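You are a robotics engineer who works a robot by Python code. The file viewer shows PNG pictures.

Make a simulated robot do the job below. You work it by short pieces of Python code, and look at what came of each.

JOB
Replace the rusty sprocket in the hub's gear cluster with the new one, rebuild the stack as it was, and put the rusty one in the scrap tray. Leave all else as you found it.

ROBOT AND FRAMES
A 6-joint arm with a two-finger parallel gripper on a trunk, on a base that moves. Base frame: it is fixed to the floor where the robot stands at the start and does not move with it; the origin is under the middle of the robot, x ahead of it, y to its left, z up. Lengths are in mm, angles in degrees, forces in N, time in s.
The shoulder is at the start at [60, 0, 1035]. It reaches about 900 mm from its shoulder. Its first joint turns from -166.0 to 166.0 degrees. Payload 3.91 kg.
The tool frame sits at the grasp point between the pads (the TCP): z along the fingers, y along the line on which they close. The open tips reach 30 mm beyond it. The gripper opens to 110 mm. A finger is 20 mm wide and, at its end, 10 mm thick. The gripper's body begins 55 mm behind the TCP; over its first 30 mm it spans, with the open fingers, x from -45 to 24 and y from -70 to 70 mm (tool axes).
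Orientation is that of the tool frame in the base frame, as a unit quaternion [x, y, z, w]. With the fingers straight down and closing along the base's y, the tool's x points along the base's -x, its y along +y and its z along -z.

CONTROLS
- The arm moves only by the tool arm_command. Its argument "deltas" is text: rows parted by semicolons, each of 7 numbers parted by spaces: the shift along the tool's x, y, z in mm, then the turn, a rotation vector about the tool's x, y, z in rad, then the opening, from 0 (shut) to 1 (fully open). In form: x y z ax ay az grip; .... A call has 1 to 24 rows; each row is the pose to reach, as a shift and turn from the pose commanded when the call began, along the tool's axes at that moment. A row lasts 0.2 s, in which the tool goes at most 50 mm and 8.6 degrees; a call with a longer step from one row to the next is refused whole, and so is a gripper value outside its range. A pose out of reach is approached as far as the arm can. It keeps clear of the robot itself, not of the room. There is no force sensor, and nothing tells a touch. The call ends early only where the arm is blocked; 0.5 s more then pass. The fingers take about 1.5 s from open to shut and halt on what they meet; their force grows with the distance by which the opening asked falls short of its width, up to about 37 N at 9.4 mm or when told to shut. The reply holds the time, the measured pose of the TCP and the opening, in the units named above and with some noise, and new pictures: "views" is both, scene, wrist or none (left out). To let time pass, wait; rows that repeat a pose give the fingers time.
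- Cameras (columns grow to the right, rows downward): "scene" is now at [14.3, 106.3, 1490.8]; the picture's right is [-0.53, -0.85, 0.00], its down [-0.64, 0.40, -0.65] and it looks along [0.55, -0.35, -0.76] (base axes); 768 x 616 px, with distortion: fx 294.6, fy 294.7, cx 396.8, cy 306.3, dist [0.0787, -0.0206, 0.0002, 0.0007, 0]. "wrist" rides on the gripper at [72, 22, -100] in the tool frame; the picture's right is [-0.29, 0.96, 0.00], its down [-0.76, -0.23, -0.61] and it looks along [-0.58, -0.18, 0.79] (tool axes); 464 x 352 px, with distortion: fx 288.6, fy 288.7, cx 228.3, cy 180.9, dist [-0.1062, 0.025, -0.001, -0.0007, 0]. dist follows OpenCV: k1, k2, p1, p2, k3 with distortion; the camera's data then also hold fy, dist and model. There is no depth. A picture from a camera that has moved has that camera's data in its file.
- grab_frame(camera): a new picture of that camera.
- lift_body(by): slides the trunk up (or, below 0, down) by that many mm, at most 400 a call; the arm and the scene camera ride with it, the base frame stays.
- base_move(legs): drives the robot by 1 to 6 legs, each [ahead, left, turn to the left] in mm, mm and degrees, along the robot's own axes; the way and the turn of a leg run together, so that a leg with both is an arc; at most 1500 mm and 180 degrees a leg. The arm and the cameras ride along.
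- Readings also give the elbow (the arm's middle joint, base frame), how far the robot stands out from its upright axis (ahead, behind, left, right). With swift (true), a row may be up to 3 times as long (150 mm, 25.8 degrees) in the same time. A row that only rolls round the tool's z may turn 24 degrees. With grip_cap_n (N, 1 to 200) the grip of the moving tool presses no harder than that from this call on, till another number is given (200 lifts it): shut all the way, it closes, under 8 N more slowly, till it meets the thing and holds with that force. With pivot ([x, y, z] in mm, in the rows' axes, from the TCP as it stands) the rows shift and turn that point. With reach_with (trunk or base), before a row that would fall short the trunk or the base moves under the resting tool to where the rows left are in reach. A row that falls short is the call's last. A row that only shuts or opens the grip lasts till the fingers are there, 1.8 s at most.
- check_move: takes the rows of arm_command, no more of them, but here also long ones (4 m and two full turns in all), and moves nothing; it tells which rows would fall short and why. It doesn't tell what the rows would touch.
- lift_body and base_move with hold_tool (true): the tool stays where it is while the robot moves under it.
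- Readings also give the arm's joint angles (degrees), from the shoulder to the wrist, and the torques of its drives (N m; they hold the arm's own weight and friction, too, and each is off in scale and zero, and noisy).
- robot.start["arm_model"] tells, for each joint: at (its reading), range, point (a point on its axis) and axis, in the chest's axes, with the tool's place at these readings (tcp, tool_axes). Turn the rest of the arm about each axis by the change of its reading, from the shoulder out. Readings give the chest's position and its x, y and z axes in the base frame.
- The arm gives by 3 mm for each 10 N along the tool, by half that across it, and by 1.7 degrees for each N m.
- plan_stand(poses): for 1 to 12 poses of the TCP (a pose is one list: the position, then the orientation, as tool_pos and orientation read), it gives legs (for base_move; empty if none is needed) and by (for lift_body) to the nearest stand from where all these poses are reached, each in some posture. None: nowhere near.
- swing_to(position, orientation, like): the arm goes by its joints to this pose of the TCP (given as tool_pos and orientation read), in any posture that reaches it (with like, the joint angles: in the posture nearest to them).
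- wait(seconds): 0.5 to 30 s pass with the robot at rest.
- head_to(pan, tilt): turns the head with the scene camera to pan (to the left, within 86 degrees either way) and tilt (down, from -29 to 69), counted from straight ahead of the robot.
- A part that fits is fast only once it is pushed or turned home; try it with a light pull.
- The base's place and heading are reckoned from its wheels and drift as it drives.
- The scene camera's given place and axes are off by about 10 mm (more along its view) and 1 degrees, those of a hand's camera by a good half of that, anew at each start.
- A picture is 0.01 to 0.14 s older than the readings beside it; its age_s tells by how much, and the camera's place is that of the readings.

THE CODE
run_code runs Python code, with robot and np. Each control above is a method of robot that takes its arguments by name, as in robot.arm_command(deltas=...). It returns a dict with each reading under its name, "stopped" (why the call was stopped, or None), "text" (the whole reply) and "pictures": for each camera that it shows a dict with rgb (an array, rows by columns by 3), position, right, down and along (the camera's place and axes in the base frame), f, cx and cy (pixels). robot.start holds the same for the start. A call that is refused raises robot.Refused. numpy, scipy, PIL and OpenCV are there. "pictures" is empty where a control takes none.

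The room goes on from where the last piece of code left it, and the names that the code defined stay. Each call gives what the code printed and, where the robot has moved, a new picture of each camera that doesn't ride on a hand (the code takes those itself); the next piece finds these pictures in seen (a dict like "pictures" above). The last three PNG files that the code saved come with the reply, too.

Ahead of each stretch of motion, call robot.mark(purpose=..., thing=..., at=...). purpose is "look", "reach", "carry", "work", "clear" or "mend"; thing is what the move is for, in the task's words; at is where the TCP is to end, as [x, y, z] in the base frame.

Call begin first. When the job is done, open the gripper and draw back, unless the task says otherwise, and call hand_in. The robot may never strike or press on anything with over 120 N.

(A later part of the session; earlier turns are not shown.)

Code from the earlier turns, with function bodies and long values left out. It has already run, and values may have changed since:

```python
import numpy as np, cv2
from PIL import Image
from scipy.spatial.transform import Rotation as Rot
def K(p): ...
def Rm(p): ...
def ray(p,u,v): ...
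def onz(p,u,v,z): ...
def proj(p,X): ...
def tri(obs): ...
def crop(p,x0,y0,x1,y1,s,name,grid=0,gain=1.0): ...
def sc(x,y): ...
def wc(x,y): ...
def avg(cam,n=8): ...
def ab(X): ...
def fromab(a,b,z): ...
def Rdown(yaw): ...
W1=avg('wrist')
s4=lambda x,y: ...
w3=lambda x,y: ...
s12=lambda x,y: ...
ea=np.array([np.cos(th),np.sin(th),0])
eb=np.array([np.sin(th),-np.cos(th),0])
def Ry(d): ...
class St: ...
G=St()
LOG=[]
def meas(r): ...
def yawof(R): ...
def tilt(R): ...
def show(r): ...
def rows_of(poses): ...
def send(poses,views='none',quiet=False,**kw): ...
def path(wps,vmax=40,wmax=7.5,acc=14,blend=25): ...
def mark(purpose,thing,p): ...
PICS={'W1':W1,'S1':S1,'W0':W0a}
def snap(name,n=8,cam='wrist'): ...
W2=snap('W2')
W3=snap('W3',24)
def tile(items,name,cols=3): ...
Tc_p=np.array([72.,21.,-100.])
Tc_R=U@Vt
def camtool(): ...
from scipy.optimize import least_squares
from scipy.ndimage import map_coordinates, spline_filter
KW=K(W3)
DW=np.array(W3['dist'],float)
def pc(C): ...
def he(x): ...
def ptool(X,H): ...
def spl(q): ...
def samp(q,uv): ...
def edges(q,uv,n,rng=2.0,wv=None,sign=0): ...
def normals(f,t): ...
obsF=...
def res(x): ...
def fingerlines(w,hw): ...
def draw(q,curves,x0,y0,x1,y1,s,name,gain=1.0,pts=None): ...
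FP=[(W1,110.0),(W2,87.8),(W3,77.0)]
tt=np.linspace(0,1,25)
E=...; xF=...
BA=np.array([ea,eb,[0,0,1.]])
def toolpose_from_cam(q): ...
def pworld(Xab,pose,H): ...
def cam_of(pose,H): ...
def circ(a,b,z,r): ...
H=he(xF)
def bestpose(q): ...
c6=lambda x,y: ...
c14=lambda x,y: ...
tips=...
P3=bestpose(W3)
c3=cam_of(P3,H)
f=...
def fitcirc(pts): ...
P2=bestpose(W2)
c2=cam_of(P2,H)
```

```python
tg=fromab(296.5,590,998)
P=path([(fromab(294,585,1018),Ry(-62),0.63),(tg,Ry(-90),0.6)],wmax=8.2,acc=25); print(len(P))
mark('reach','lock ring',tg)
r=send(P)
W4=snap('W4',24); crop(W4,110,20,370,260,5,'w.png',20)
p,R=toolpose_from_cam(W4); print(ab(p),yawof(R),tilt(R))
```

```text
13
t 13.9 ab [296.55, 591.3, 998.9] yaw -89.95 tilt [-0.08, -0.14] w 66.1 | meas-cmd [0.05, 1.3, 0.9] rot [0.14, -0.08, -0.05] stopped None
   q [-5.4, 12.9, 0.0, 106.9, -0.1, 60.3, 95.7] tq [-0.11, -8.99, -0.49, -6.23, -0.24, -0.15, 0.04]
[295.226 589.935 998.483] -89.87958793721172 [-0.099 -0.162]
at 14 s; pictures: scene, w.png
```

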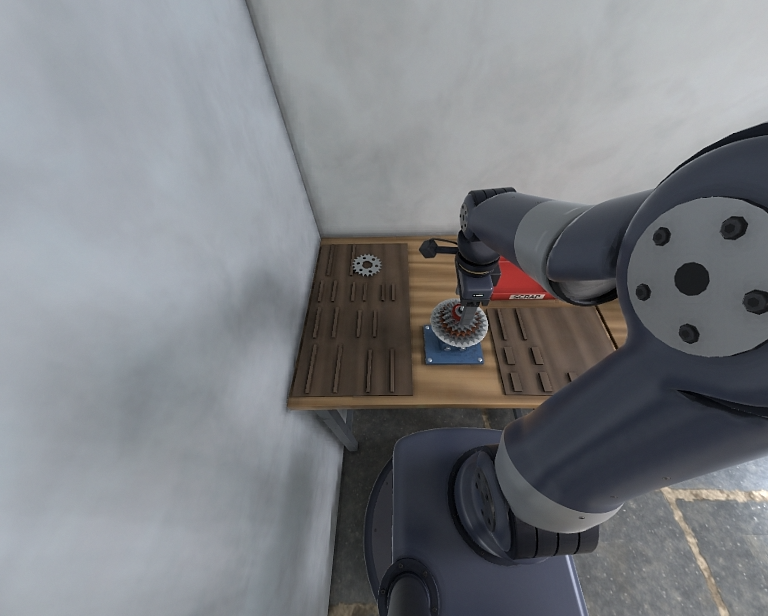

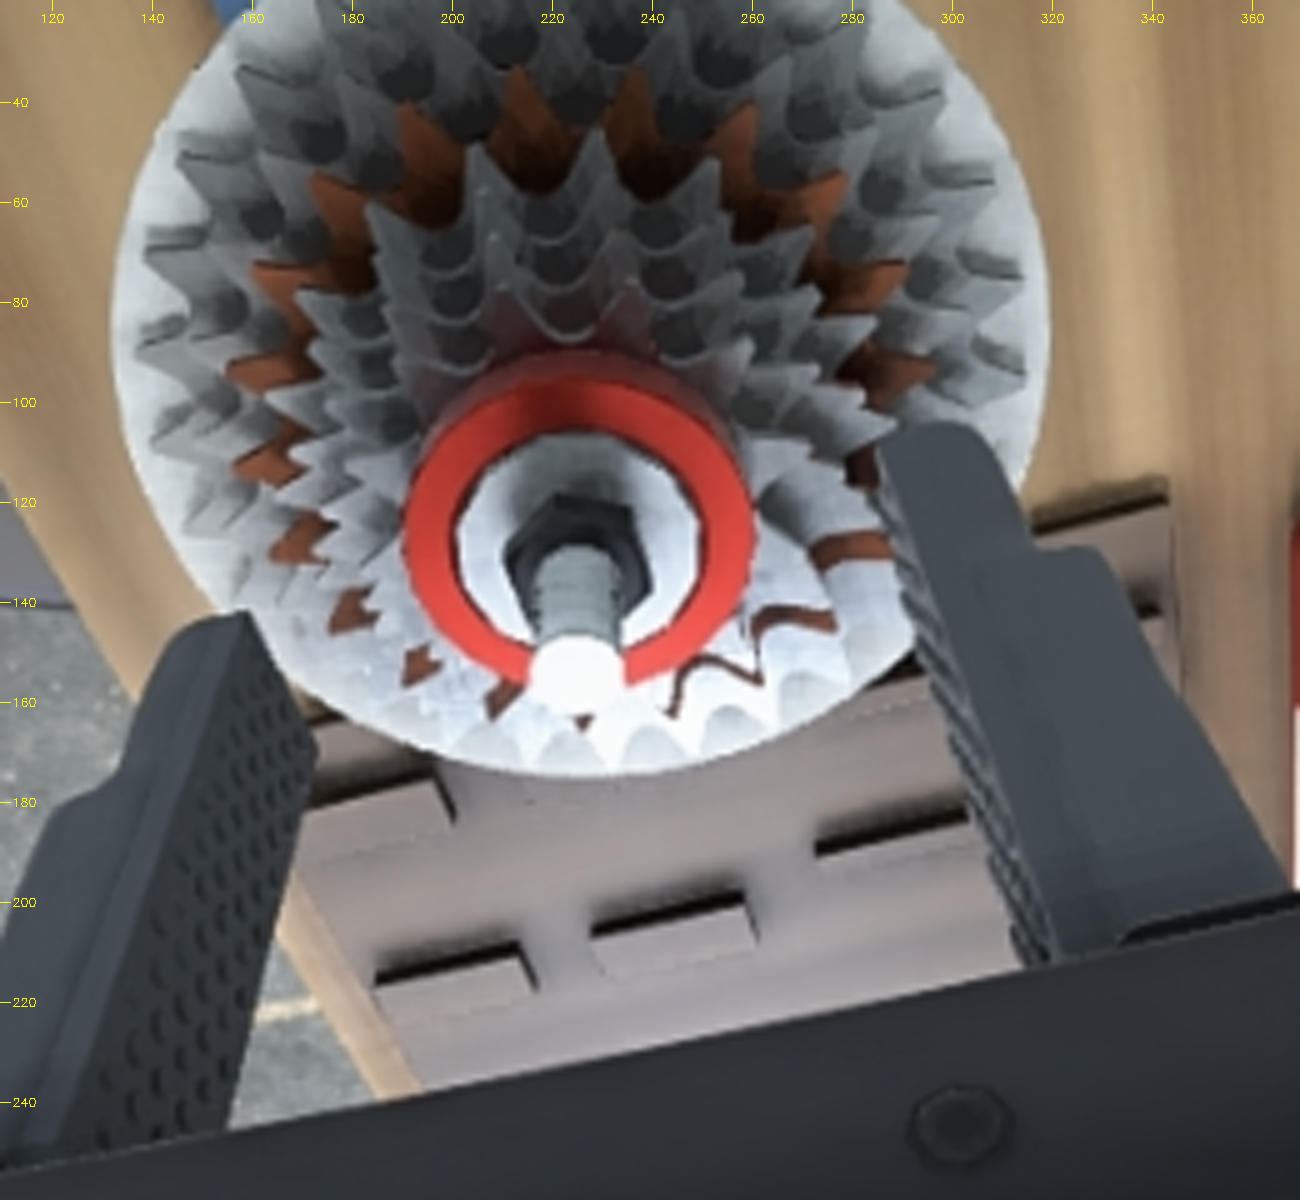

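```python
c5=lambda x,y:(110+x/5-.5,20+y/5-.5)
tips4={'s4':[(0,(520,63)),(1,(643,65)),(2,(752,103)),(3,(847,177)),(4,(908,265)),(5,(935,370)),(-1,(400,103)),(-2,(310,178)),(-3,(250,265)),(-4,(227,372)),(-5,(232,468)),(-6,(270,558)),(-7,(331,633)),(-8,(403,686)),(-9,(490,720)),(-10,(582,733)),(-11,(675,720)),(-12,(762,682)),(-13,(837,628))],
's3':[(0,(597,127)),(1,(715,157)),(2,(812,227)),(3,(878,320)),(-1,(475,142)),(-2,(367,205)),(-3,(295,293)),(-4,(263,398)),(4,(897,428))],
's6':[(0,(238,68)),(-1,(178,160)),(-2,(145,250)),(-3,(135,350)),(-4,(152,445)),(7,(942,97)),(8,(995,183)),(9,(1023,277)),(10,(1025,372))]}
NT=dict(s6=28,s5=24,s4=21,s3=18,s2=15,s1=13)
c4=cam_of(bestpose(W4),H)
for k,z in (('s6',914.4),('s4',924.9),('s3',930.2)):
  for c,tp,cc in ((c3,tips,c6),(c4,tips4,c5)):
    pts=np.array([ab(onz(c,*cc(*u),z)) for i,u in tp[k]]); idx=np.array([i for i,u in tp[k]])
    ang=np.arctan2(pts[:,1]-591.5,pts[:,0]-296)
    f=least_squares(lambda x:np.r_[x[0]+x[2]*np.cos(x[3]+idx*2*np.pi/NT[k])-pts[:,0],x[1]+x[2]*np.sin(x[3]+idx*2*np.pi/NT[k])-pts[:,1]],[290,590,50,ang[list(idx).index(0)]]); print(k,f.x[:3],np.degrees(f.x[3]),np.degrees(f.x[3])%(360/NT[k]),np.abs(f.fun).max())
crop(W4,170,35,290,170,10,'t.png',10,1.3)
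```

```text
s6 [296.06  591.76   59.766] -103.8893900104365 11.824895703849219 0.8446505349841118
s6 [294.408 590.845  60.087] -26.89142512639752 11.680003445031051 0.7715524068077002
s4 [295.948 591.774  45.953] -77.94221058102733 7.772075133258387 0.5613785141864014
s4 [294.194 590.601  46.231] 7.671909055817863 7.671909055817863 0.49863477769469
s3 [295.714 592.213  40.119] -80.78227171110574 19.217728288894264 0.5287004620714697
s3 [293.93  590.349  40.385] 19.243348905345258 19.243348905345258 0.3890710394969119
at 14 s; pictures: t.png
```

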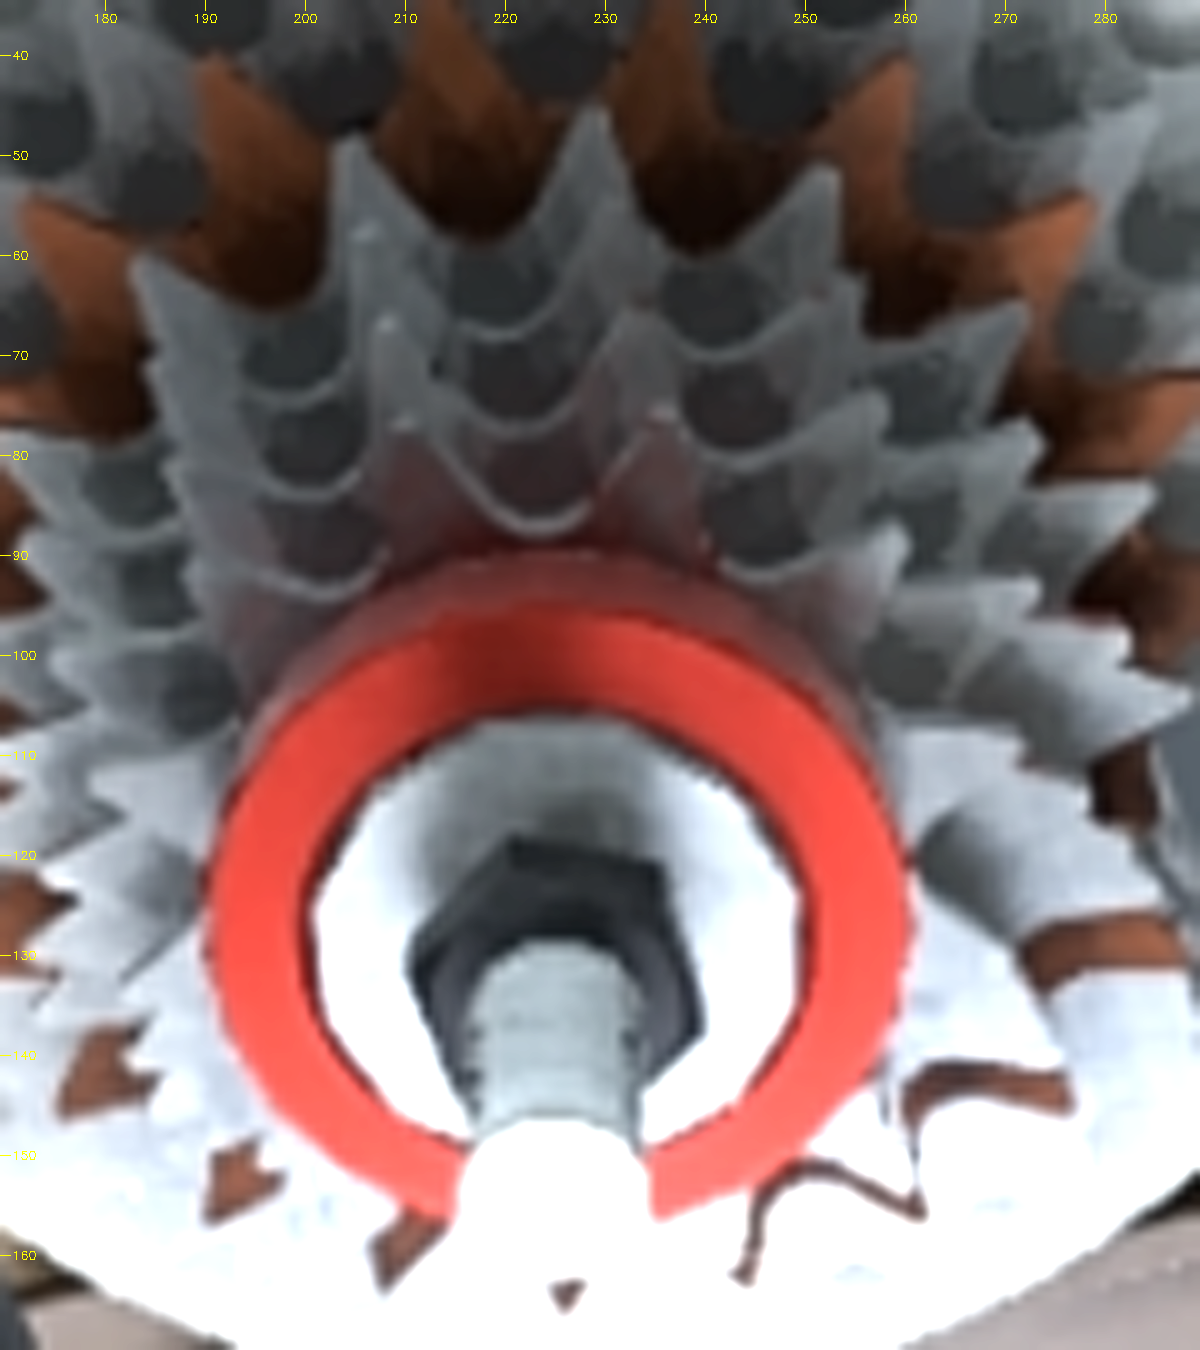

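```python
c10=lambda x,y:(170+x/10-.5,35+y/10-.5)
PT=[]  # (picture, N, pixel)
for k,N in (('s6',28),('s5',24),('s4',21),('s3',18)):
    PT+=[('W3',N,c6(*u)) for i,u in tips[k]]
for k,N in (('s6',28),('s4',21)):
    PT+=[('W4',N,c5(*u)) for i,u in tips4[k]]
for N,L in {12:[(403,420),(660,415),(897,535),(190,572)],14:[(387,322),(632,312),(880,400),(168,465),(1035,590),(50,660)],16:[(365,232),(612,205),(855,275),(148,368),(1038,435),(1128,640),(22,542)],18:[(350,138),(595,110),(828,175),(1022,308),(1152,492),(138,262),(1190,695)]}.items():
    PT+=[('W4',N,c10(*u)) for u in L]
PT+=[('W3',12,c14(500,122)),('W3',12,c14(785,118)),('W3',16,c6(762,347)),('W3',16,c6(878,340)),('W3',16,c6(663,405)),('W3',14,c6(828,388))]
FREE=[('b1','W1',w3(1277,97)),('b1','W2',w3(721,176)),('b1','W3',c6(391,175)),('b2','W2',w3(1019,87)),('b2','W3',w3(882,40))]
X0=dict(he=xF[:6].copy(),hw=np.array([9.83]),dy=np.array([0.]),ax=np.array([295.3,591.2]),disc=np.array([912.5,63.5]),ring=np.array([953,20.1,14.2]),axle=np.array([980.8,4.7]),b1=np.array([235.8,545.7,810]),b2=np.array([356.5,544,810]))
for i,N in enumerate((28,24,21,18,16,14,12)): X0['s%d'%N]=np.array([914.4+5.2*i,12.7/(2*np.sin(np.pi/N))+3.5,179.1])
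NAMES=['W1','W2','W3','W4']; WID=dict(W1=110,W2=87.8,W3=77,W4=66.05)
for n in NAMES: X0['p'+n]=np.zeros(6); X0['f'+n]=np.zeros(2)
def pack(D): return np.concatenate([D[k] for k in D])
def unpack(x,D):
    o={};i=0
    for k in D: o[k]=x[i:i+len(D[k])]; i+=len(D[k])
    return o
BP={n:bestpose(PICS[n]) for n in NAMES}
def poseof(D,n): x=D['p'+n]; return BP[n][0]+x[:3]@BA, Rot.from_rotvec(np.radians(x[3:]))*BP[n][1]
def fl(D,n,k):
    s=-1 if k<3 else 1; y=s*(WID[n]/2+D['dy'][0])+D['f'+n][int(k>=3)]; hw=D['hw'][0]
    return [lambda t:np.c_[hw*(2*t-1)*0.85,y+0*t,30+0*t],lambda t:np.c_[hw+0*t,y+0*t,27-45*t],lambda t:np.c_[-hw+0*t,y+0*t,27-28*t]][k%3]
def curve(D,n,c):
    H=he(D['he'])
    if c[0]=='f': return lambda t:ptool(fl(D,n,c[1])(t),H)
    z,r=D[c[0]][0],D[c[0]][c[1]]
    return lambda t:pworld(circ(*D['ax'],z,r)(t),poseof(D,n),H)
from matplotlib.path import Path as MP
def visible(uv,n,H,w=None,m=3):
    w=WID[n] if w is None else w
    ok=(uv[:,0]>4)&(uv[:,0]<459)&(uv[:,1]>4)&(uv[:,1]<268-(uv[:,0]-20)*0.2-6)
    for s in (-1,1):
        c=ptool([[x,s*(w/2+y),z] for x in (-11,11) for y,z in ((0,30),(11,30),(17,5),(0,-50),(22,-50))],H).astype(np.float32)
        hull=cv2.convexHull(c)
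        ok&=np.array([cv2.pointPolygonTest(hull,(float(u),float(v)),True)<-m for u,v in uv])
    return ok
def collect(D,rng,CUR):
    E=[];H=he(D['he'])
    for n,c in CUR:
        t=np.linspace(0,1,25) if c[0]=='f' else np.linspace(0,2*np.pi,{'disc':120,'ring':60,'axle':16}.get(c[0],48),endpoint=False)
        fn=curve(D,n,c); uv=fn(t); nn=normals(fn,t)
        e,g=edges(PICS[n],uv,nn,rng,wv=(1,-.5,-.5) if c[0]=='ring' and False else None); ok=g>12
        if c[0]!='f': ok&=visible(uv,n,H)
        if c[0]=='ring':
            a0=pworld([[*D['ax'],D['ring'][0]],[*D['ax'],D['axle'][0]]],poseof(D,n),H); d=a0[1]-a0[0]; s=np.clip((uv-a0[0])@d/(d@d),0,1)
            ok&=np.linalg.norm(uv-a0[0]-s[:,None]*d,axis=1)>(13 if n=='W4' else 10)
        E.append((n,c,t[ok],e[ok],nn[ok]))
    return E
def tipres(D,n,N,u):
    z,r,ph=D['s%d'%N]; t=np.radians(ph)+np.arange(N)*2*np.pi/N
    uv=pworld(circ(*D['ax'],z,r)(t),poseof(D,n),he(D['he'])); d=uv-np.array(u); return d[np.argmin((d**2).sum(1))]
def allres(x,D0,E):
    D=unpack(x,D0);H=he(D['he']);o=[]
    for n,c,t,e,nn in E:
        if len(t): o.append(((curve(D,n,c)(t)-e)*nn).sum(1)/0.6)
    for n,N,u in PT: o.append(tipres(D,n,N,u)/0.7)
    for k,n,u in FREE: o.append((pworld(D[k],poseof(D,n),H)[0]-u)/0.35)
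    o+=[D['he'][:3]/4,D['he'][3:]/0.6,(D['hw']-10)/.5,D['dy']/1.0,(D['b1'][2:]-D['b2'][2:])/0.1]
    for n in NAMES: o+=[D['p'+n][:3]/0.6,D['p'+n][3:]/0.08,D['f'+n]/0.15]
    return np.concatenate(o)
CUR=[(n,('f',k)) for n in NAMES for k in range(6)]+[(n,('disc',1)) for n in ('W2','W3','W4')]+[(n,c) for n in ('W3','W4') for c in (('ring',1),('ring',2),('axle',1))]
D=X0
for rng in (None,4,2,1.5):
    E=collect(D,rng or 1.5,CUR if rng else CUR[:18])
    f=least_squares(allres,pack(D),args=(D,E),loss='soft_l1',max_nfev=12); D=unpack(f.x,D)
sd=unpack(np.sqrt(np.diag(np.linalg.pinv(f.jac.T@f.jac))),D)
for k in D: print(k,D[k].round(2),sd[k].round(2))
H=he(D['he'])
for n in NAMES: print(n,ab(poseof(D,n)[0]),'cmd',ab(PICS[n]['cmd'][0]))
for n,c,t,e,nn in E:
    if len(t) and c[0]!='f': d=((curve(D,n,c)(t)-e)*nn).sum(1); print(n,c,len(t),d.mean().round(2),d.std().round(2))
tc=np.linspace(0,2*np.pi,100)
draw(W4,[curve(D,'W4',c)(tc) for c in (('disc',1),('ring',1),('ring',2),('axle',1))]+[curve(D,'W4',('f',k))(tt) for k in range(6)],120,0,340,200,6,'t.png',1.2,pts=np.vstack([pworld(circ(*D['ax'],*D['s%d'%N][:2])(np.radians(D['s%d'%N][2])+np.arange(N)*2*np.pi/N),poseof(D,'W4'),H) for N in (28,24,21,18,16,14,12)]))
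```

```text
Traceback (most recent call last):
  File "code17", line 30, in <module>
    from matplotlib.path import Path as MP
ModuleNotFoundError: No module named 'matplotlib'
at 14 s; pictures: none, as the robot has not moved
```

```python
def visible(uv,n,H,w=None,m=3):
    w=WID[n] if w is None else w
    ok=(uv[:,0]>4)&(uv[:,0]<459)&(uv[:,1]>4)&(uv[:,1]<268-(uv[:,0]-20)*0.2-6)
    for s in (-1,1):
        c=ptool([[x,s*(w/2+y),z] for x in (-11,11) for y,z in ((0,30),(11,30),(17,5),(0,-50),(22,-50))],H).astype(np.float32)
        hull=cv2.convexHull(c)
        ok&=np.array([cv2.pointPolygonTest(hull,(float(u),float(v)),True)<-m for u,v in uv])
    return ok
def collect(D,rng,CUR):
    E=[];H=he(D['he'])
    for n,c in CUR:
        t=np.linspace(0,1,25) if c[0]=='f' else np.linspace(0,2*np.pi,{'disc':120,'ring':60,'axle':16}.get(c[0],48),endpoint=False)
        fn=curve(D,n,c); uv=fn(t); nn=normals(fn,t)
        e,g=edges(PICS[n],uv,nn,rng if c[0]!='f' else 1.5); ok=g>10
        if c[0]!='f': ok&=visible(uv,n,H)
        if c[0]=='ring':
            a0=pworld([[*D['ax'],D['ring'][0]],[*D['ax'],D['axle'][0]]],poseof(D,n),H); d=a0[1]-a0[0]; s=np.clip((uv-a0[0])@d/(d@d),0,1)
            ok&=np.linalg.norm(uv-a0[0]-s[:,None]*d,axis=1)>(13 if n=='W4' else 10)
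        E.append((n,c,t[ok],e[ok],nn[ok]))
    return E
def tipres_all(D):
    o=[];H=he(D['he']);cache={}
    for n,N,u in PT:
        if (n,N) not in cache:
            z,r,ph=D['s%d'%N]; t=np.radians(ph)+np.arange(N)*2*np.pi/N
            cache[n,N]=pworld(circ(*D['ax'],z,r)(t),poseof(D,n),H)
        d=cache[n,N]-np.array(u); o.append(d[np.argmin((d**2).sum(1))])
    return np.array(o)
def allres(x,D0,E):
    D=unpack(x,D0);H=he(D['he']);o=[]
    for n,c,t,e,nn in E:
        if len(t): o.append(((curve(D,n,c)(t)-e)*nn).sum(1)/0.6)
    o.append(tipres_all(D).ravel()/0.7)
    for k,n,u in FREE: o.append((pworld(D[k],poseof(D,n),H)[0]-u)/0.35)
    o+=[D['he'][:3]/4,D['he'][3:]/0.6,(D['hw']-10)/.5,D['dy']/1.0,(D['b1'][2:]-D['b2'][2:])/0.1]
    for n in NAMES: o+=[D['p'+n][:3]/0.6,D['p'+n][3:]/0.08,D['f'+n]/0.15]
    return np.concatenate(o)
CUR=[(n,('f',k)) for n in NAMES for k in range(6)]+[(n,('disc',1)) for n in ('W2','W3','W4')]+[(n,c) for n in ('W3','W4') for c in (('ring',1),('ring',2),('axle',1))]
D=X0
for rng in (None,4,2,1.5):
    E=collect(D,rng or 1.5,CUR if rng else CUR[:18])
    f=least_squares(allres,pack(D),args=(D,E),loss='soft_l1',max_nfev=10); D=unpack(f.x,D)
sd=unpack(np.sqrt(np.diag(np.linalg.pinv(f.jac.T@f.jac))),D)
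for k in D: print(k,D[k].round(2),sd[k].round(2))
H=he(D['he'])
for n in NAMES: print(n,ab(poseof(D,n)[0]),'cmd',ab(PICS[n]['cmd'][0]))
for n,c,t,e,nn in E:
    if len(t) and c[0]!='f': d=((curve(D,n,c)(t)-e)*nn).sum(1); print(n,c,len(t),d.mean().round(2),d.std().round(2))
tc=np.linspace(0,2*np.pi,100)
draw(W4,[curve(D,'W4',c)(tc) for c in (('disc',1),('ring',1),('ring',2),('axle',1))]+[curve(D,'W4',('f',k))(tt) for k in range(6)],120,0,340,200,6,'t.png',1.2,pts=np.vstack([pworld(circ(*D['ax'],*D['s%d'%N][:2])(np.radians(D['s%d'%N][2])+np.arange(N)*2*np.pi/N),poseof(D,'W4'),H) for N in (28,24,21,18,16,14,12)]))
```

```text
he [ 2.12  1.87 -3.75  0.8  -0.62  0.14] [0.63 0.28 1.03 0.1  0.08 0.06]
hw [9.91] [0.08]
dy [0.56] [0.34]
ax [295.67 590.32] [0.54 0.5 ]
disc [914.36  63.83] [1.07 0.34]
ring [955.8   19.9   13.81] [0.96 0.12 0.09]
axle [982.17   4.82] [0.94 0.08]
b1 [234.62 544.44 812.01] [0.58 0.76 1.71]
b2 [355.65 542.57 812.01] [0.81 0.79 1.71]
s28 [915.55  60.14 178.94] [1.1  0.34 0.16]
s24 [922.64  52.   178.64] [1.85 0.45 0.44]
s21 [926.12  46.25 179.1 ] [1.04 0.26 0.16]
s18 [931.9   39.98 179.09] [1.09 0.26 0.23]
s16 [936.11  36.1  178.98] [1.11 0.25 0.27]
s14 [941.41  32.02 178.8 ] [1.13 0.25 0.39]
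s12 [945.85  27.94 178.74] [1.21 0.3  0.43]
pW1 [-0.1   0.5   0.07 -0.03 -0.02 -0.03] [0.6  0.71 0.6  0.09 0.08 0.09]
fW1 [0.14 0.1 ] [0.15 0.13]
pW2 [-0.04  0.21 -0.8  -0.02  0.08 -0.01] [0.48 0.52 0.65 0.07 0.11 0.08]
fW2 [ 0.05 -0.07] [0.1  0.11]
pW3 [-0.3  -0.74  0.53 -0.01  0.09 -0.  ] [0.47 0.51 0.52 0.07 0.09 0.07]
fW3 [-0.15  0.09] [0.11 0.11]
pW4 [ 0.56 -0.12  0.01  0.2   0.06 -0.  ] [0.57 0.56 0.48 0.09 0.08 0.07]
fW4 [-0.07 -0.18] [0.12 0.14]
W1 [ -17.704  486.125 1097.132] cmd [ -17.622  485.369 1096.35 ]
W2 [ 224.08   521.683 1071.146] cmd [ 225.  520. 1070.]
W3 [ 278.041  557.738 1041.228] cmd [ 279.  556. 1040.]
W4 [296.448 590.502 998.702] cmd [296.5 590.  998. ]
W2 ('disc', 1) 98 -0.04 0.24
W3 ('disc', 1) 103 -0.02 0.19
W4 ('disc', 1) 87 0.05 0.25
W3 ('ring', 1) 49 0.03 0.32
W3 ('ring', 2) 46 -0.13 0.46
W3 ('axle', 1) 15 -0.03 0.53
W4 ('ring', 1) 49 -0.11 0.57
W4 ('ring', 2) 49 0.07 0.53
W4 ('axle', 1) 14 -0.07 0.4
at 14 s; pictures: t.png
```

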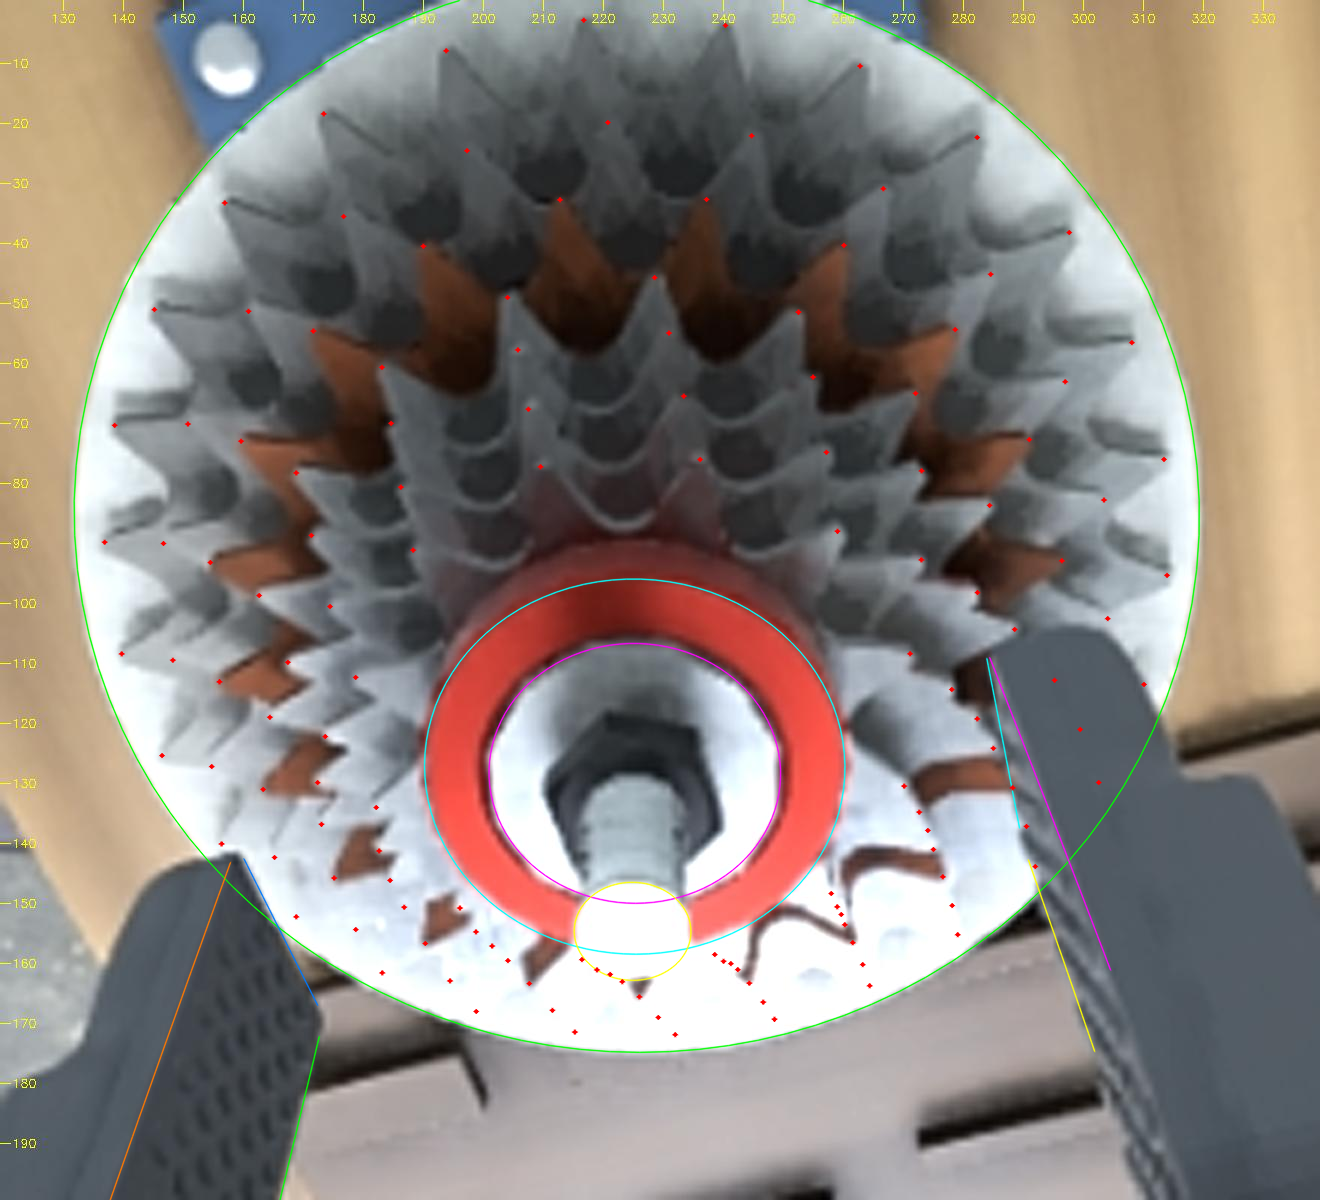

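```python
AX=np.array([295.7,589.8])
def hub(z,da=0,db=0): return fromab(AX[0]+da,AX[1]+db,z)
tg=hub(977.7)
mark('reach','lock ring',tg)
r=send(path([(tg,Ry(-90),0.44)],vmax=15))
W5=snap('W5',16)
def addpic(n,w=None):
    NAMES.append(n); WID[n]=PICS[n]['width'] if w is None else w; BP[n]=bestpose(PICS[n]); D['p'+n]=np.zeros(6); D['f'+n]=np.zeros(2)
def locate(q,cs,init=None,rng=(4,2,1.2),w=None,axlemask=14,verbose=True):
    """fit the hub's offset (3) in the tool frame from circles cs=[(z,r)], tool tilt taken from the readings; returns the tool's position in the hub-fixed (a,b,z)"""
    p,R=bestpose(q); w=q['width'] if w is None else w; x=np.zeros(3) if init is None else init
    for rg in rng:
        E=[]
        for z,rr in cs:
            t=np.linspace(0,2*np.pi,int(max(24,rr*3)),endpoint=False)
            fn=lambda t:pworld(circ(*D['ax'],z,rr)(t),(p+x@BA,R),H); uv=fn(t); nn=normals(fn,t)
            e,g=edges(q,uv,nn,rg); ok=(g>10)&visible(uv,None,H,w)
            if rr>6:
                a0=pworld([[*D['ax'],D['ring'][0]],[*D['ax'],D['axle'][0]]],(p+x@BA,R),H); d=a0[1]-a0[0]; s=np.clip((uv-a0[0])@d/(d@d),0,1)
                ok&=np.linalg.norm(uv-a0[0]-s[:,None]*d,axis=1)>axlemask
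            E.append((z,rr,t[ok],e[ok],nn[ok]))
        f=least_squares(lambda x:np.concatenate([((pworld(circ(*D['ax'],z,rr)(t),(p+x@BA,R),H)-e)*nn).sum(1)/0.4 for z,rr,t,e,nn in E if len(t)]),x,loss='soft_l1'); x=f.x
    pos=ab(p)+x
    if verbose: print('tool by picture',pos.round(2),'rel axis',(pos[:2]-D['ax']).round(2),'pic-cmd',(pos-ab(q['cmd'][0])).round(2),'rms',(f.fun.std()*.4).round(2),[len(e[2]) for e in E])
    q['loc']=(p+x@BA,R); return pos
CS=[tuple(D['disc']),tuple(D['axle'])]
locate(W4,CS+[tuple(D['ring'][:2])]); locate(W5,CS+[tuple(D['ring'][:2])],axlemask=16)
crop(W5,140,60,320,220,7,'t.png',10,1.2)
```

```text
t 14.7 ab [295.19, 590.29, 979.2] yaw -90.06 tilt [0.0, 0.0] w 48.7 | meas-cmd [-0.51, 0.49, 1.5] rot [0.0, 0.0, 0.06] stopped None
   q [-5.3, 15.0, 0.0, 108.6, -0.1, 56.5, 95.7] tq [-0.24, -9.73, -0.38, -5.88, -0.07, -0.19, -0.04]
tool by picture [296.58 590.24 998.86] rel axis [ 0.91 -0.08] pic-cmd [0.08 0.24 0.86] rms 0.32 [136, 18, 46]
tool by picture [295.45 590.14 978.55] rel axis [-0.22 -0.18] pic-cmd [-0.25  0.34  0.85] rms 0.39 [121, 13, 46]
at 15 s; pictures: scene, t.png
```

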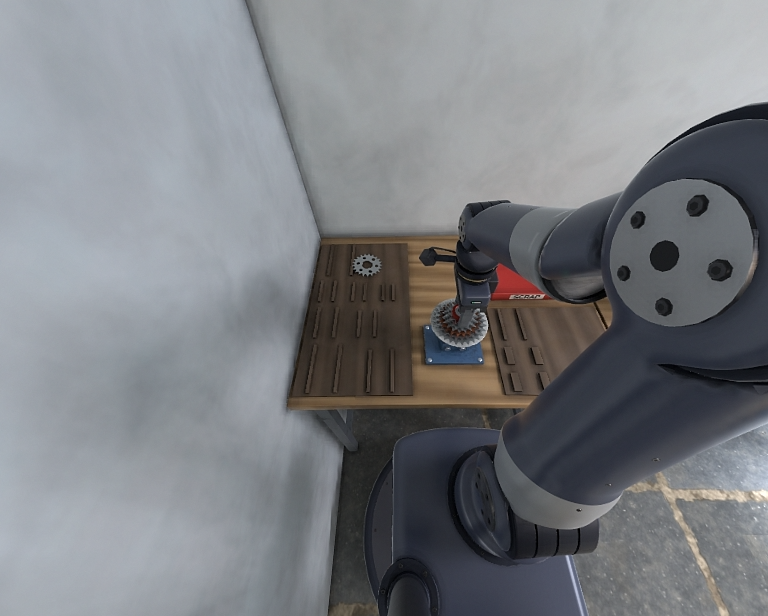

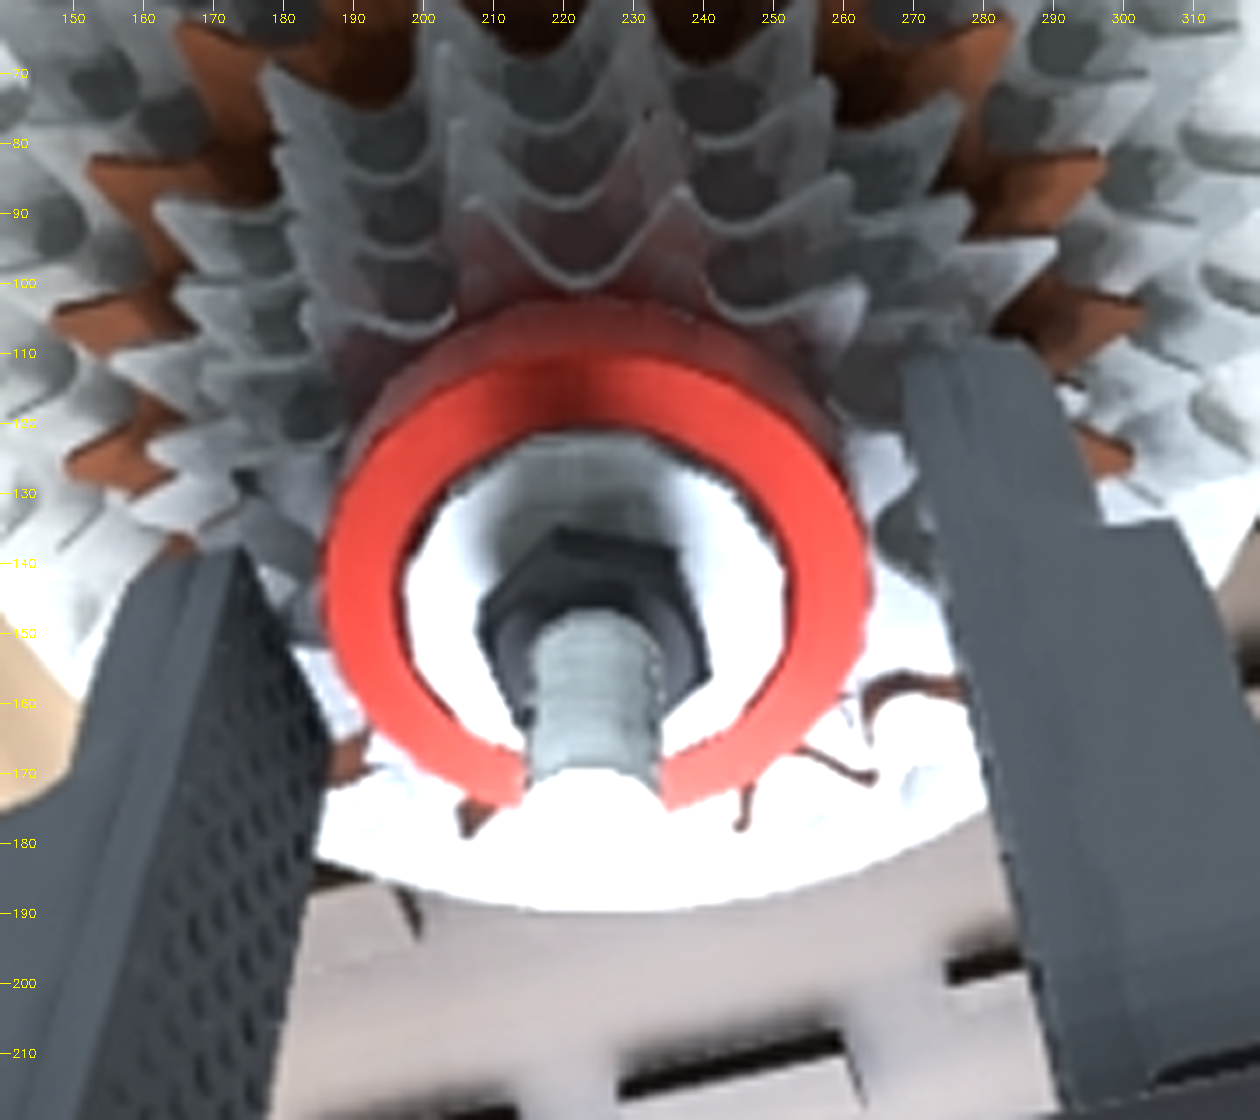

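```python
mark('reach','lock ring',G.p)
r=send([(G.p,G.R,0.0)])
W6=snap('W6',16); locate(W6,CS,axlemask=16)
mark('work','lock ring',hub(980.7))
r=send([(hub(979.2),G.R,0.0),(hub(980.7),G.R,0.0)])
W7=snap('W7',16); locate(W7,CS,axlemask=16)
tile([(W6,160,80,300,200,5,1.2),(W7,160,80,300,200,5,1.2)],'t.png',2)
```

```text
t 15.7 ab [293.94, 590.54, 979.5] yaw -90.06 tilt [-0.14, 0.08] w 39.8 | meas-cmd [-1.76, 0.74, 1.8] rot [-0.08, -0.14, 0.06] stopped None
   q [-5.5, 14.9, 0.0, 108.6, -0.3, 56.5, 96.0] tq [-1.36, -8.85, -0.79, -4.37, 0.19, 0.19, 0.0]
tool by picture [295.89 590.1  979.21] rel axis [ 0.22 -0.22] pic-cmd [0.19 0.3  1.51] rms 0.36 [121, 15]
t 16.3 ab [294.02, 590.6, 979.5] yaw -90.06 tilt [-0.11, -0.03] w 39.8 | meas-cmd [-1.68, 0.8, -1.2] rot [0.03, -0.11, 0.06] stopped None
   q [-5.5, 14.9, 0.0, 108.5, -0.3, 56.7, 96.0] tq [-1.3, -12.1, -0.74, -7.44, 0.14, -0.15, 0.02]
tool by picture [295.85 590.14 979.22] rel axis [ 0.18 -0.18] pic-cmd [ 0.15  0.34 -1.48] rms 0.35 [121, 15]
at 16 s; pictures: scene, t.png
```

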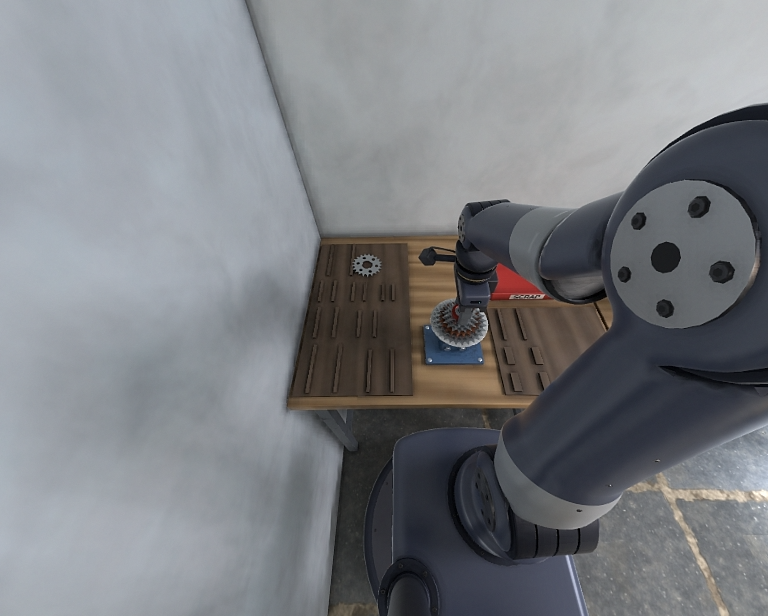

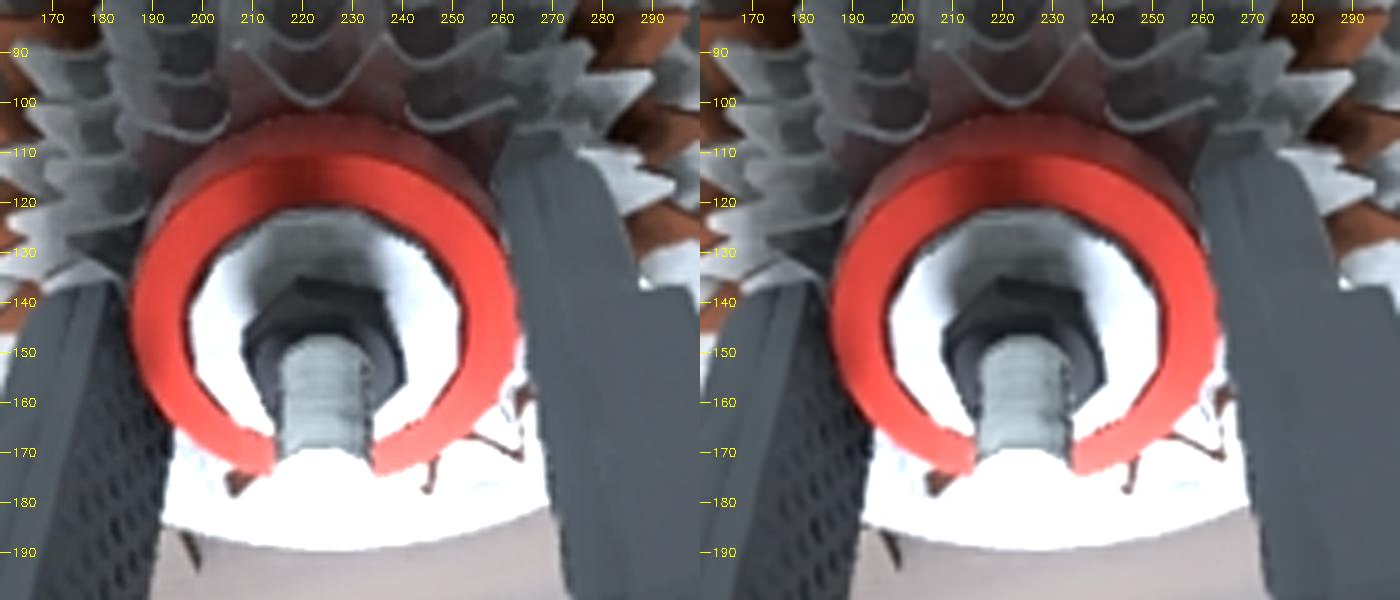

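```python
mark('work','lock ring',hub(980.7))
P=[(hub(980.7),Ry(y),0.0) for y in (-84,-72,-57,-42,-30)]
r=send(P)
W8=snap('W8',16); locate(W8,CS,axlemask=16)
tile([(W7,150,70,300,200,5,1.2),(W8,150,70,300,200,5,1.2)],'t.png',2)
```

```text
t 17.7 ab [294.14, 590.79, 979.7] yaw -30.06 tilt [-0.25, -0.06] w 39.8 | meas-cmd [-1.56, 0.99, -1.0] rot [0.25, -0.07, 0.06] stopped None
   q [-5.4, 14.8, 0.0, 108.6, -0.2, 56.6, 36.0] tq [-1.14, -12.2, -0.88, -7.24, 0.3, -0.06, -0.08]
tool by picture [295.58 590.34 979.38] rel axis [-0.09  0.02] pic-cmd [-0.12  0.54 -1.32] rms 0.3 [120, 19]
at 18 s; pictures: scene, t.png
```

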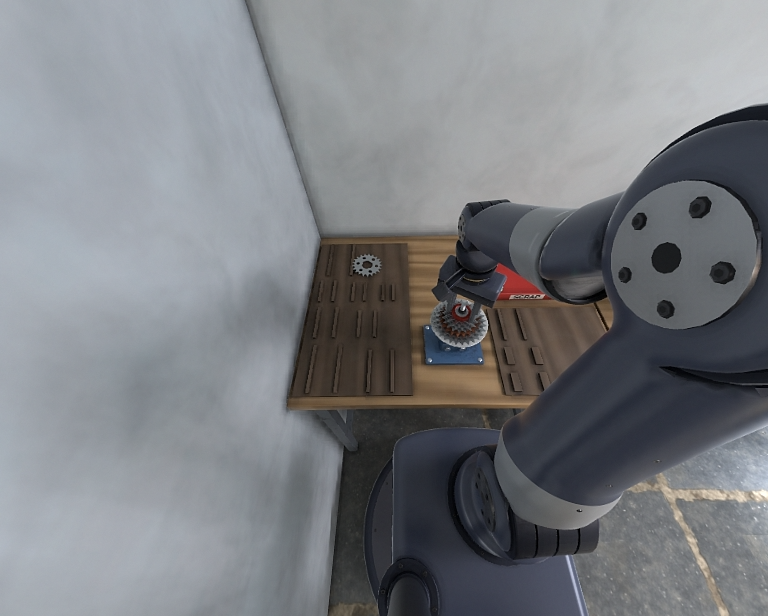

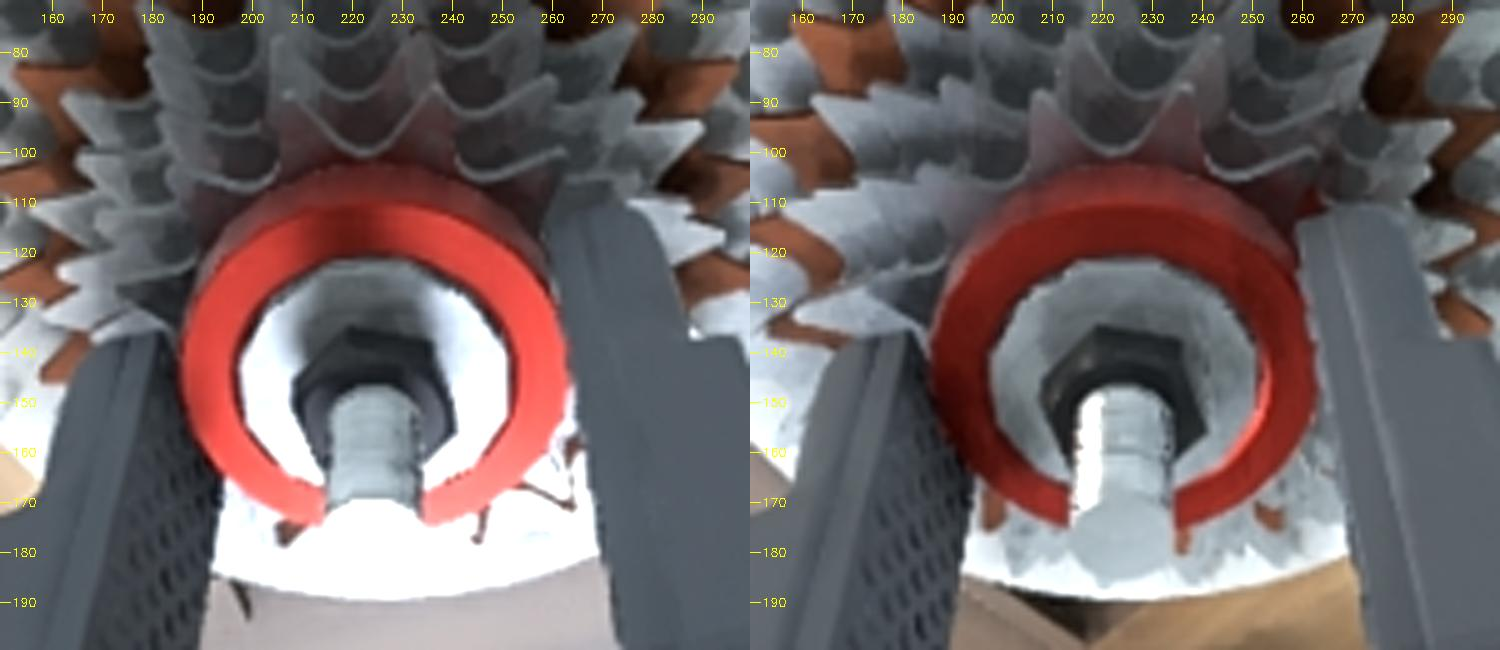

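```python
def turn(y0,y1,z0,z1,g,step=22,da=0,db=0):
    n=int(np.ceil(abs(y1-y0)/step))+1
    w=np.ones(n); w[0]=w[-1]=0.5; s=np.cumsum(w)/w.sum()
    return [(hub(z0+(z1-z0)*k,da,db),Ry(y0+(y1-y0)*k),g) for k in s]
def sendturn(P,**kw):
    # rotation vectors beyond 180 deg: give the roll explicitly
    y0=yawof(G.R); acc=0; prev=G.R; out=[]
    for p,R,g in P:
        acc+=(prev.inv()*R).as_rotvec()[2]; prev=R
        d=G.R.inv().apply(p-G.p); out.append('%.3f %.3f %.3f 0 0 %.5f %.4f'%(*d,acc,g))
    r=robot.arm_command(deltas='; '.join(out),views='none',**kw)
    G.p,G.R,G.g=P[-1][0].copy(),P[-1][1],P[-1][2]; G.last=r
    LOG.append((r['t'],G.p.copy(),G.R,G.g,meas(r),r['width'],r['joint torques']))
    if r['stopped']: print(r['text'])
    show(r); return r
mark('work','lock ring',hub(981.3))
r=sendturn(turn(-30,170,980.7,981.3,0.0))
W9=snap('W9',16); locate(W9,CS,axlemask=16)
tile([(W8,150,70,300,200,5,1.2),(W9,150,70,300,200,5,1.2)],'t.png',2)
```

```text
t 20.3 ab [295.13, 590.01, 978.5] yaw 170.11 tilt [0.06, -0.15] w 39.8 | meas-cmd [-0.57, 0.21, -2.8] rot [0.03, -0.16, -0.11] stopped None
   q [-5.2, 14.8, 0.0, 108.5, 0.2, 56.9, -164.6] tq [-1.08, -11.61, -0.51, -8.89, -0.1, -0.57, -0.09]
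tool by picture [296.08 590.44 979.82] rel axis [0.41 0.12] pic-cmd [ 0.38  0.64 -1.48] rms 0.3 [121, 13]
at 20 s; pictures: scene, t.png
```

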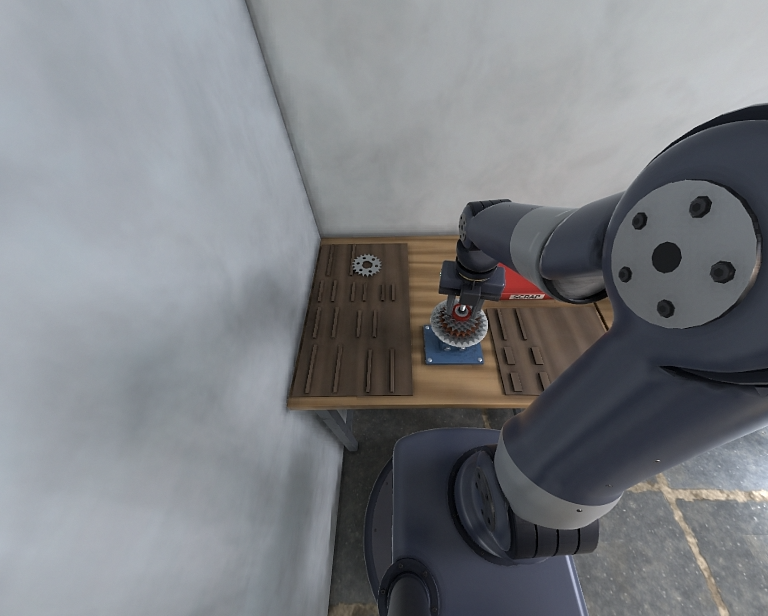

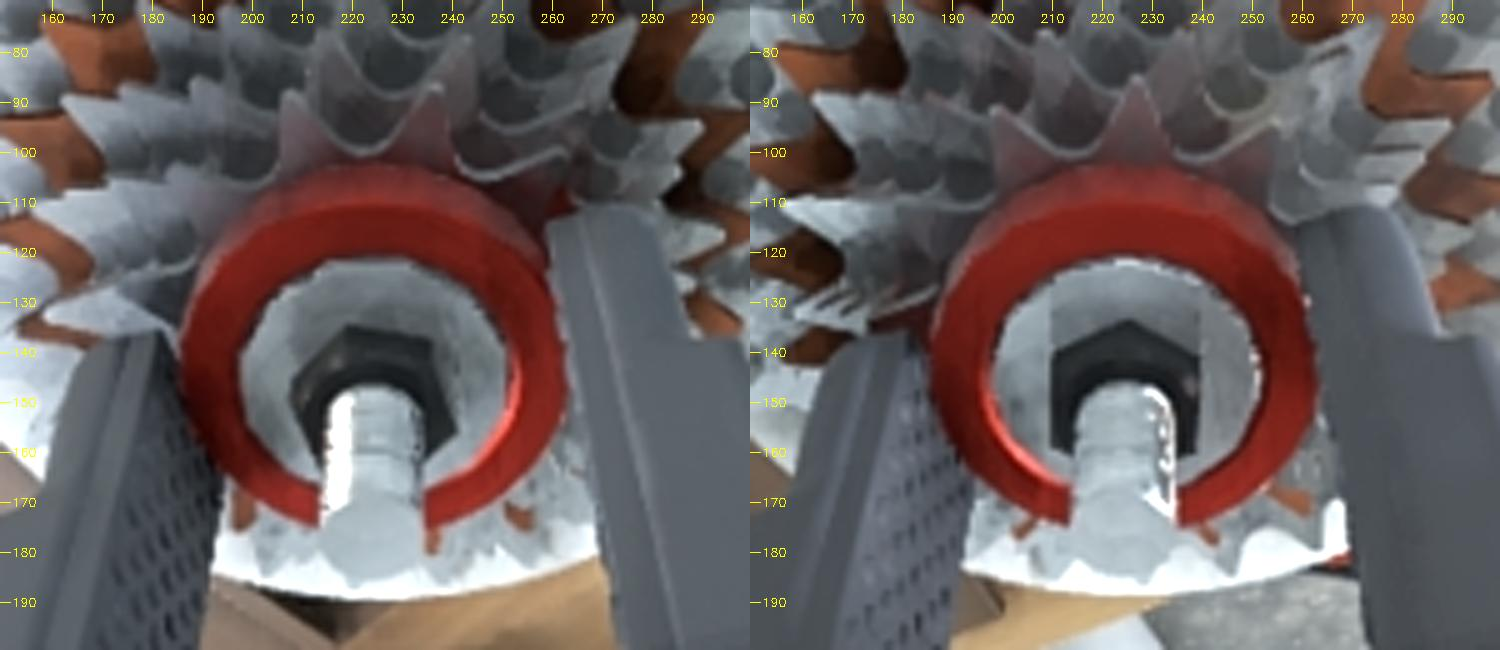

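```python
mark('work','lock ring',hub(982.2))
r=sendturn([(hub(979.0),Ry(170),0.0),(hub(979.0),Ry(170),0.45)]+turn(170,-160,979.0,978.6,0.45,step=23.5))
W10=snap('W10',8); locate(W10,CS,axlemask=16)
r=sendturn([(hub(978.6),Ry(-160),0.0)]+turn(-160,5,979.5,981.6,0.0))
W11=snap('W11',8); locate(W11,CS,axlemask=16)
tile([(W10,150,70,300,200,5,1.2),(W11,150,70,300,200,5,1.2)],'t.png',2)
```

```text
t 24.5 ab [295.38, 590.53, 978.3] yaw -160.02 tilt [0.2, -0.3] w 49.6 | meas-cmd [-0.32, 0.73, -0.3] rot [0.29, -0.22, 0.02] stopped None
   q [-5.2, 14.9, 0.0, 108.4, 0.3, 56.8, 165.4] tq [-1.04, -8.69, -0.68, -5.76, -0.15, -0.11, -0.06]
tool by picture [296.29 590.85 979.68] rel axis [0.62 0.53] pic-cmd [0.59 1.05 1.08] rms 0.29 [123, 20]
t 27.5 ab [295.24, 590.56, 978.4] yaw 5.00 tilt [-0.1, 0.06] w 40.0 | meas-cmd [-0.46, 0.76, -3.2] rot [0.1, -0.05, -0.0] stopped None
   q [-5.3, 14.8, 0.0, 108.5, -0.1, 56.7, 0.7] tq [-0.91, -11.88, -0.54, -7.22, -0.32, 0.25, -0.03]
tool by picture [295.55 590.48 979.77] rel axis [-0.12  0.16] pic-cmd [-0.15  0.68 -1.83] rms 0.33 [120, 21]
at 28 s; pictures: scene, t.png
```

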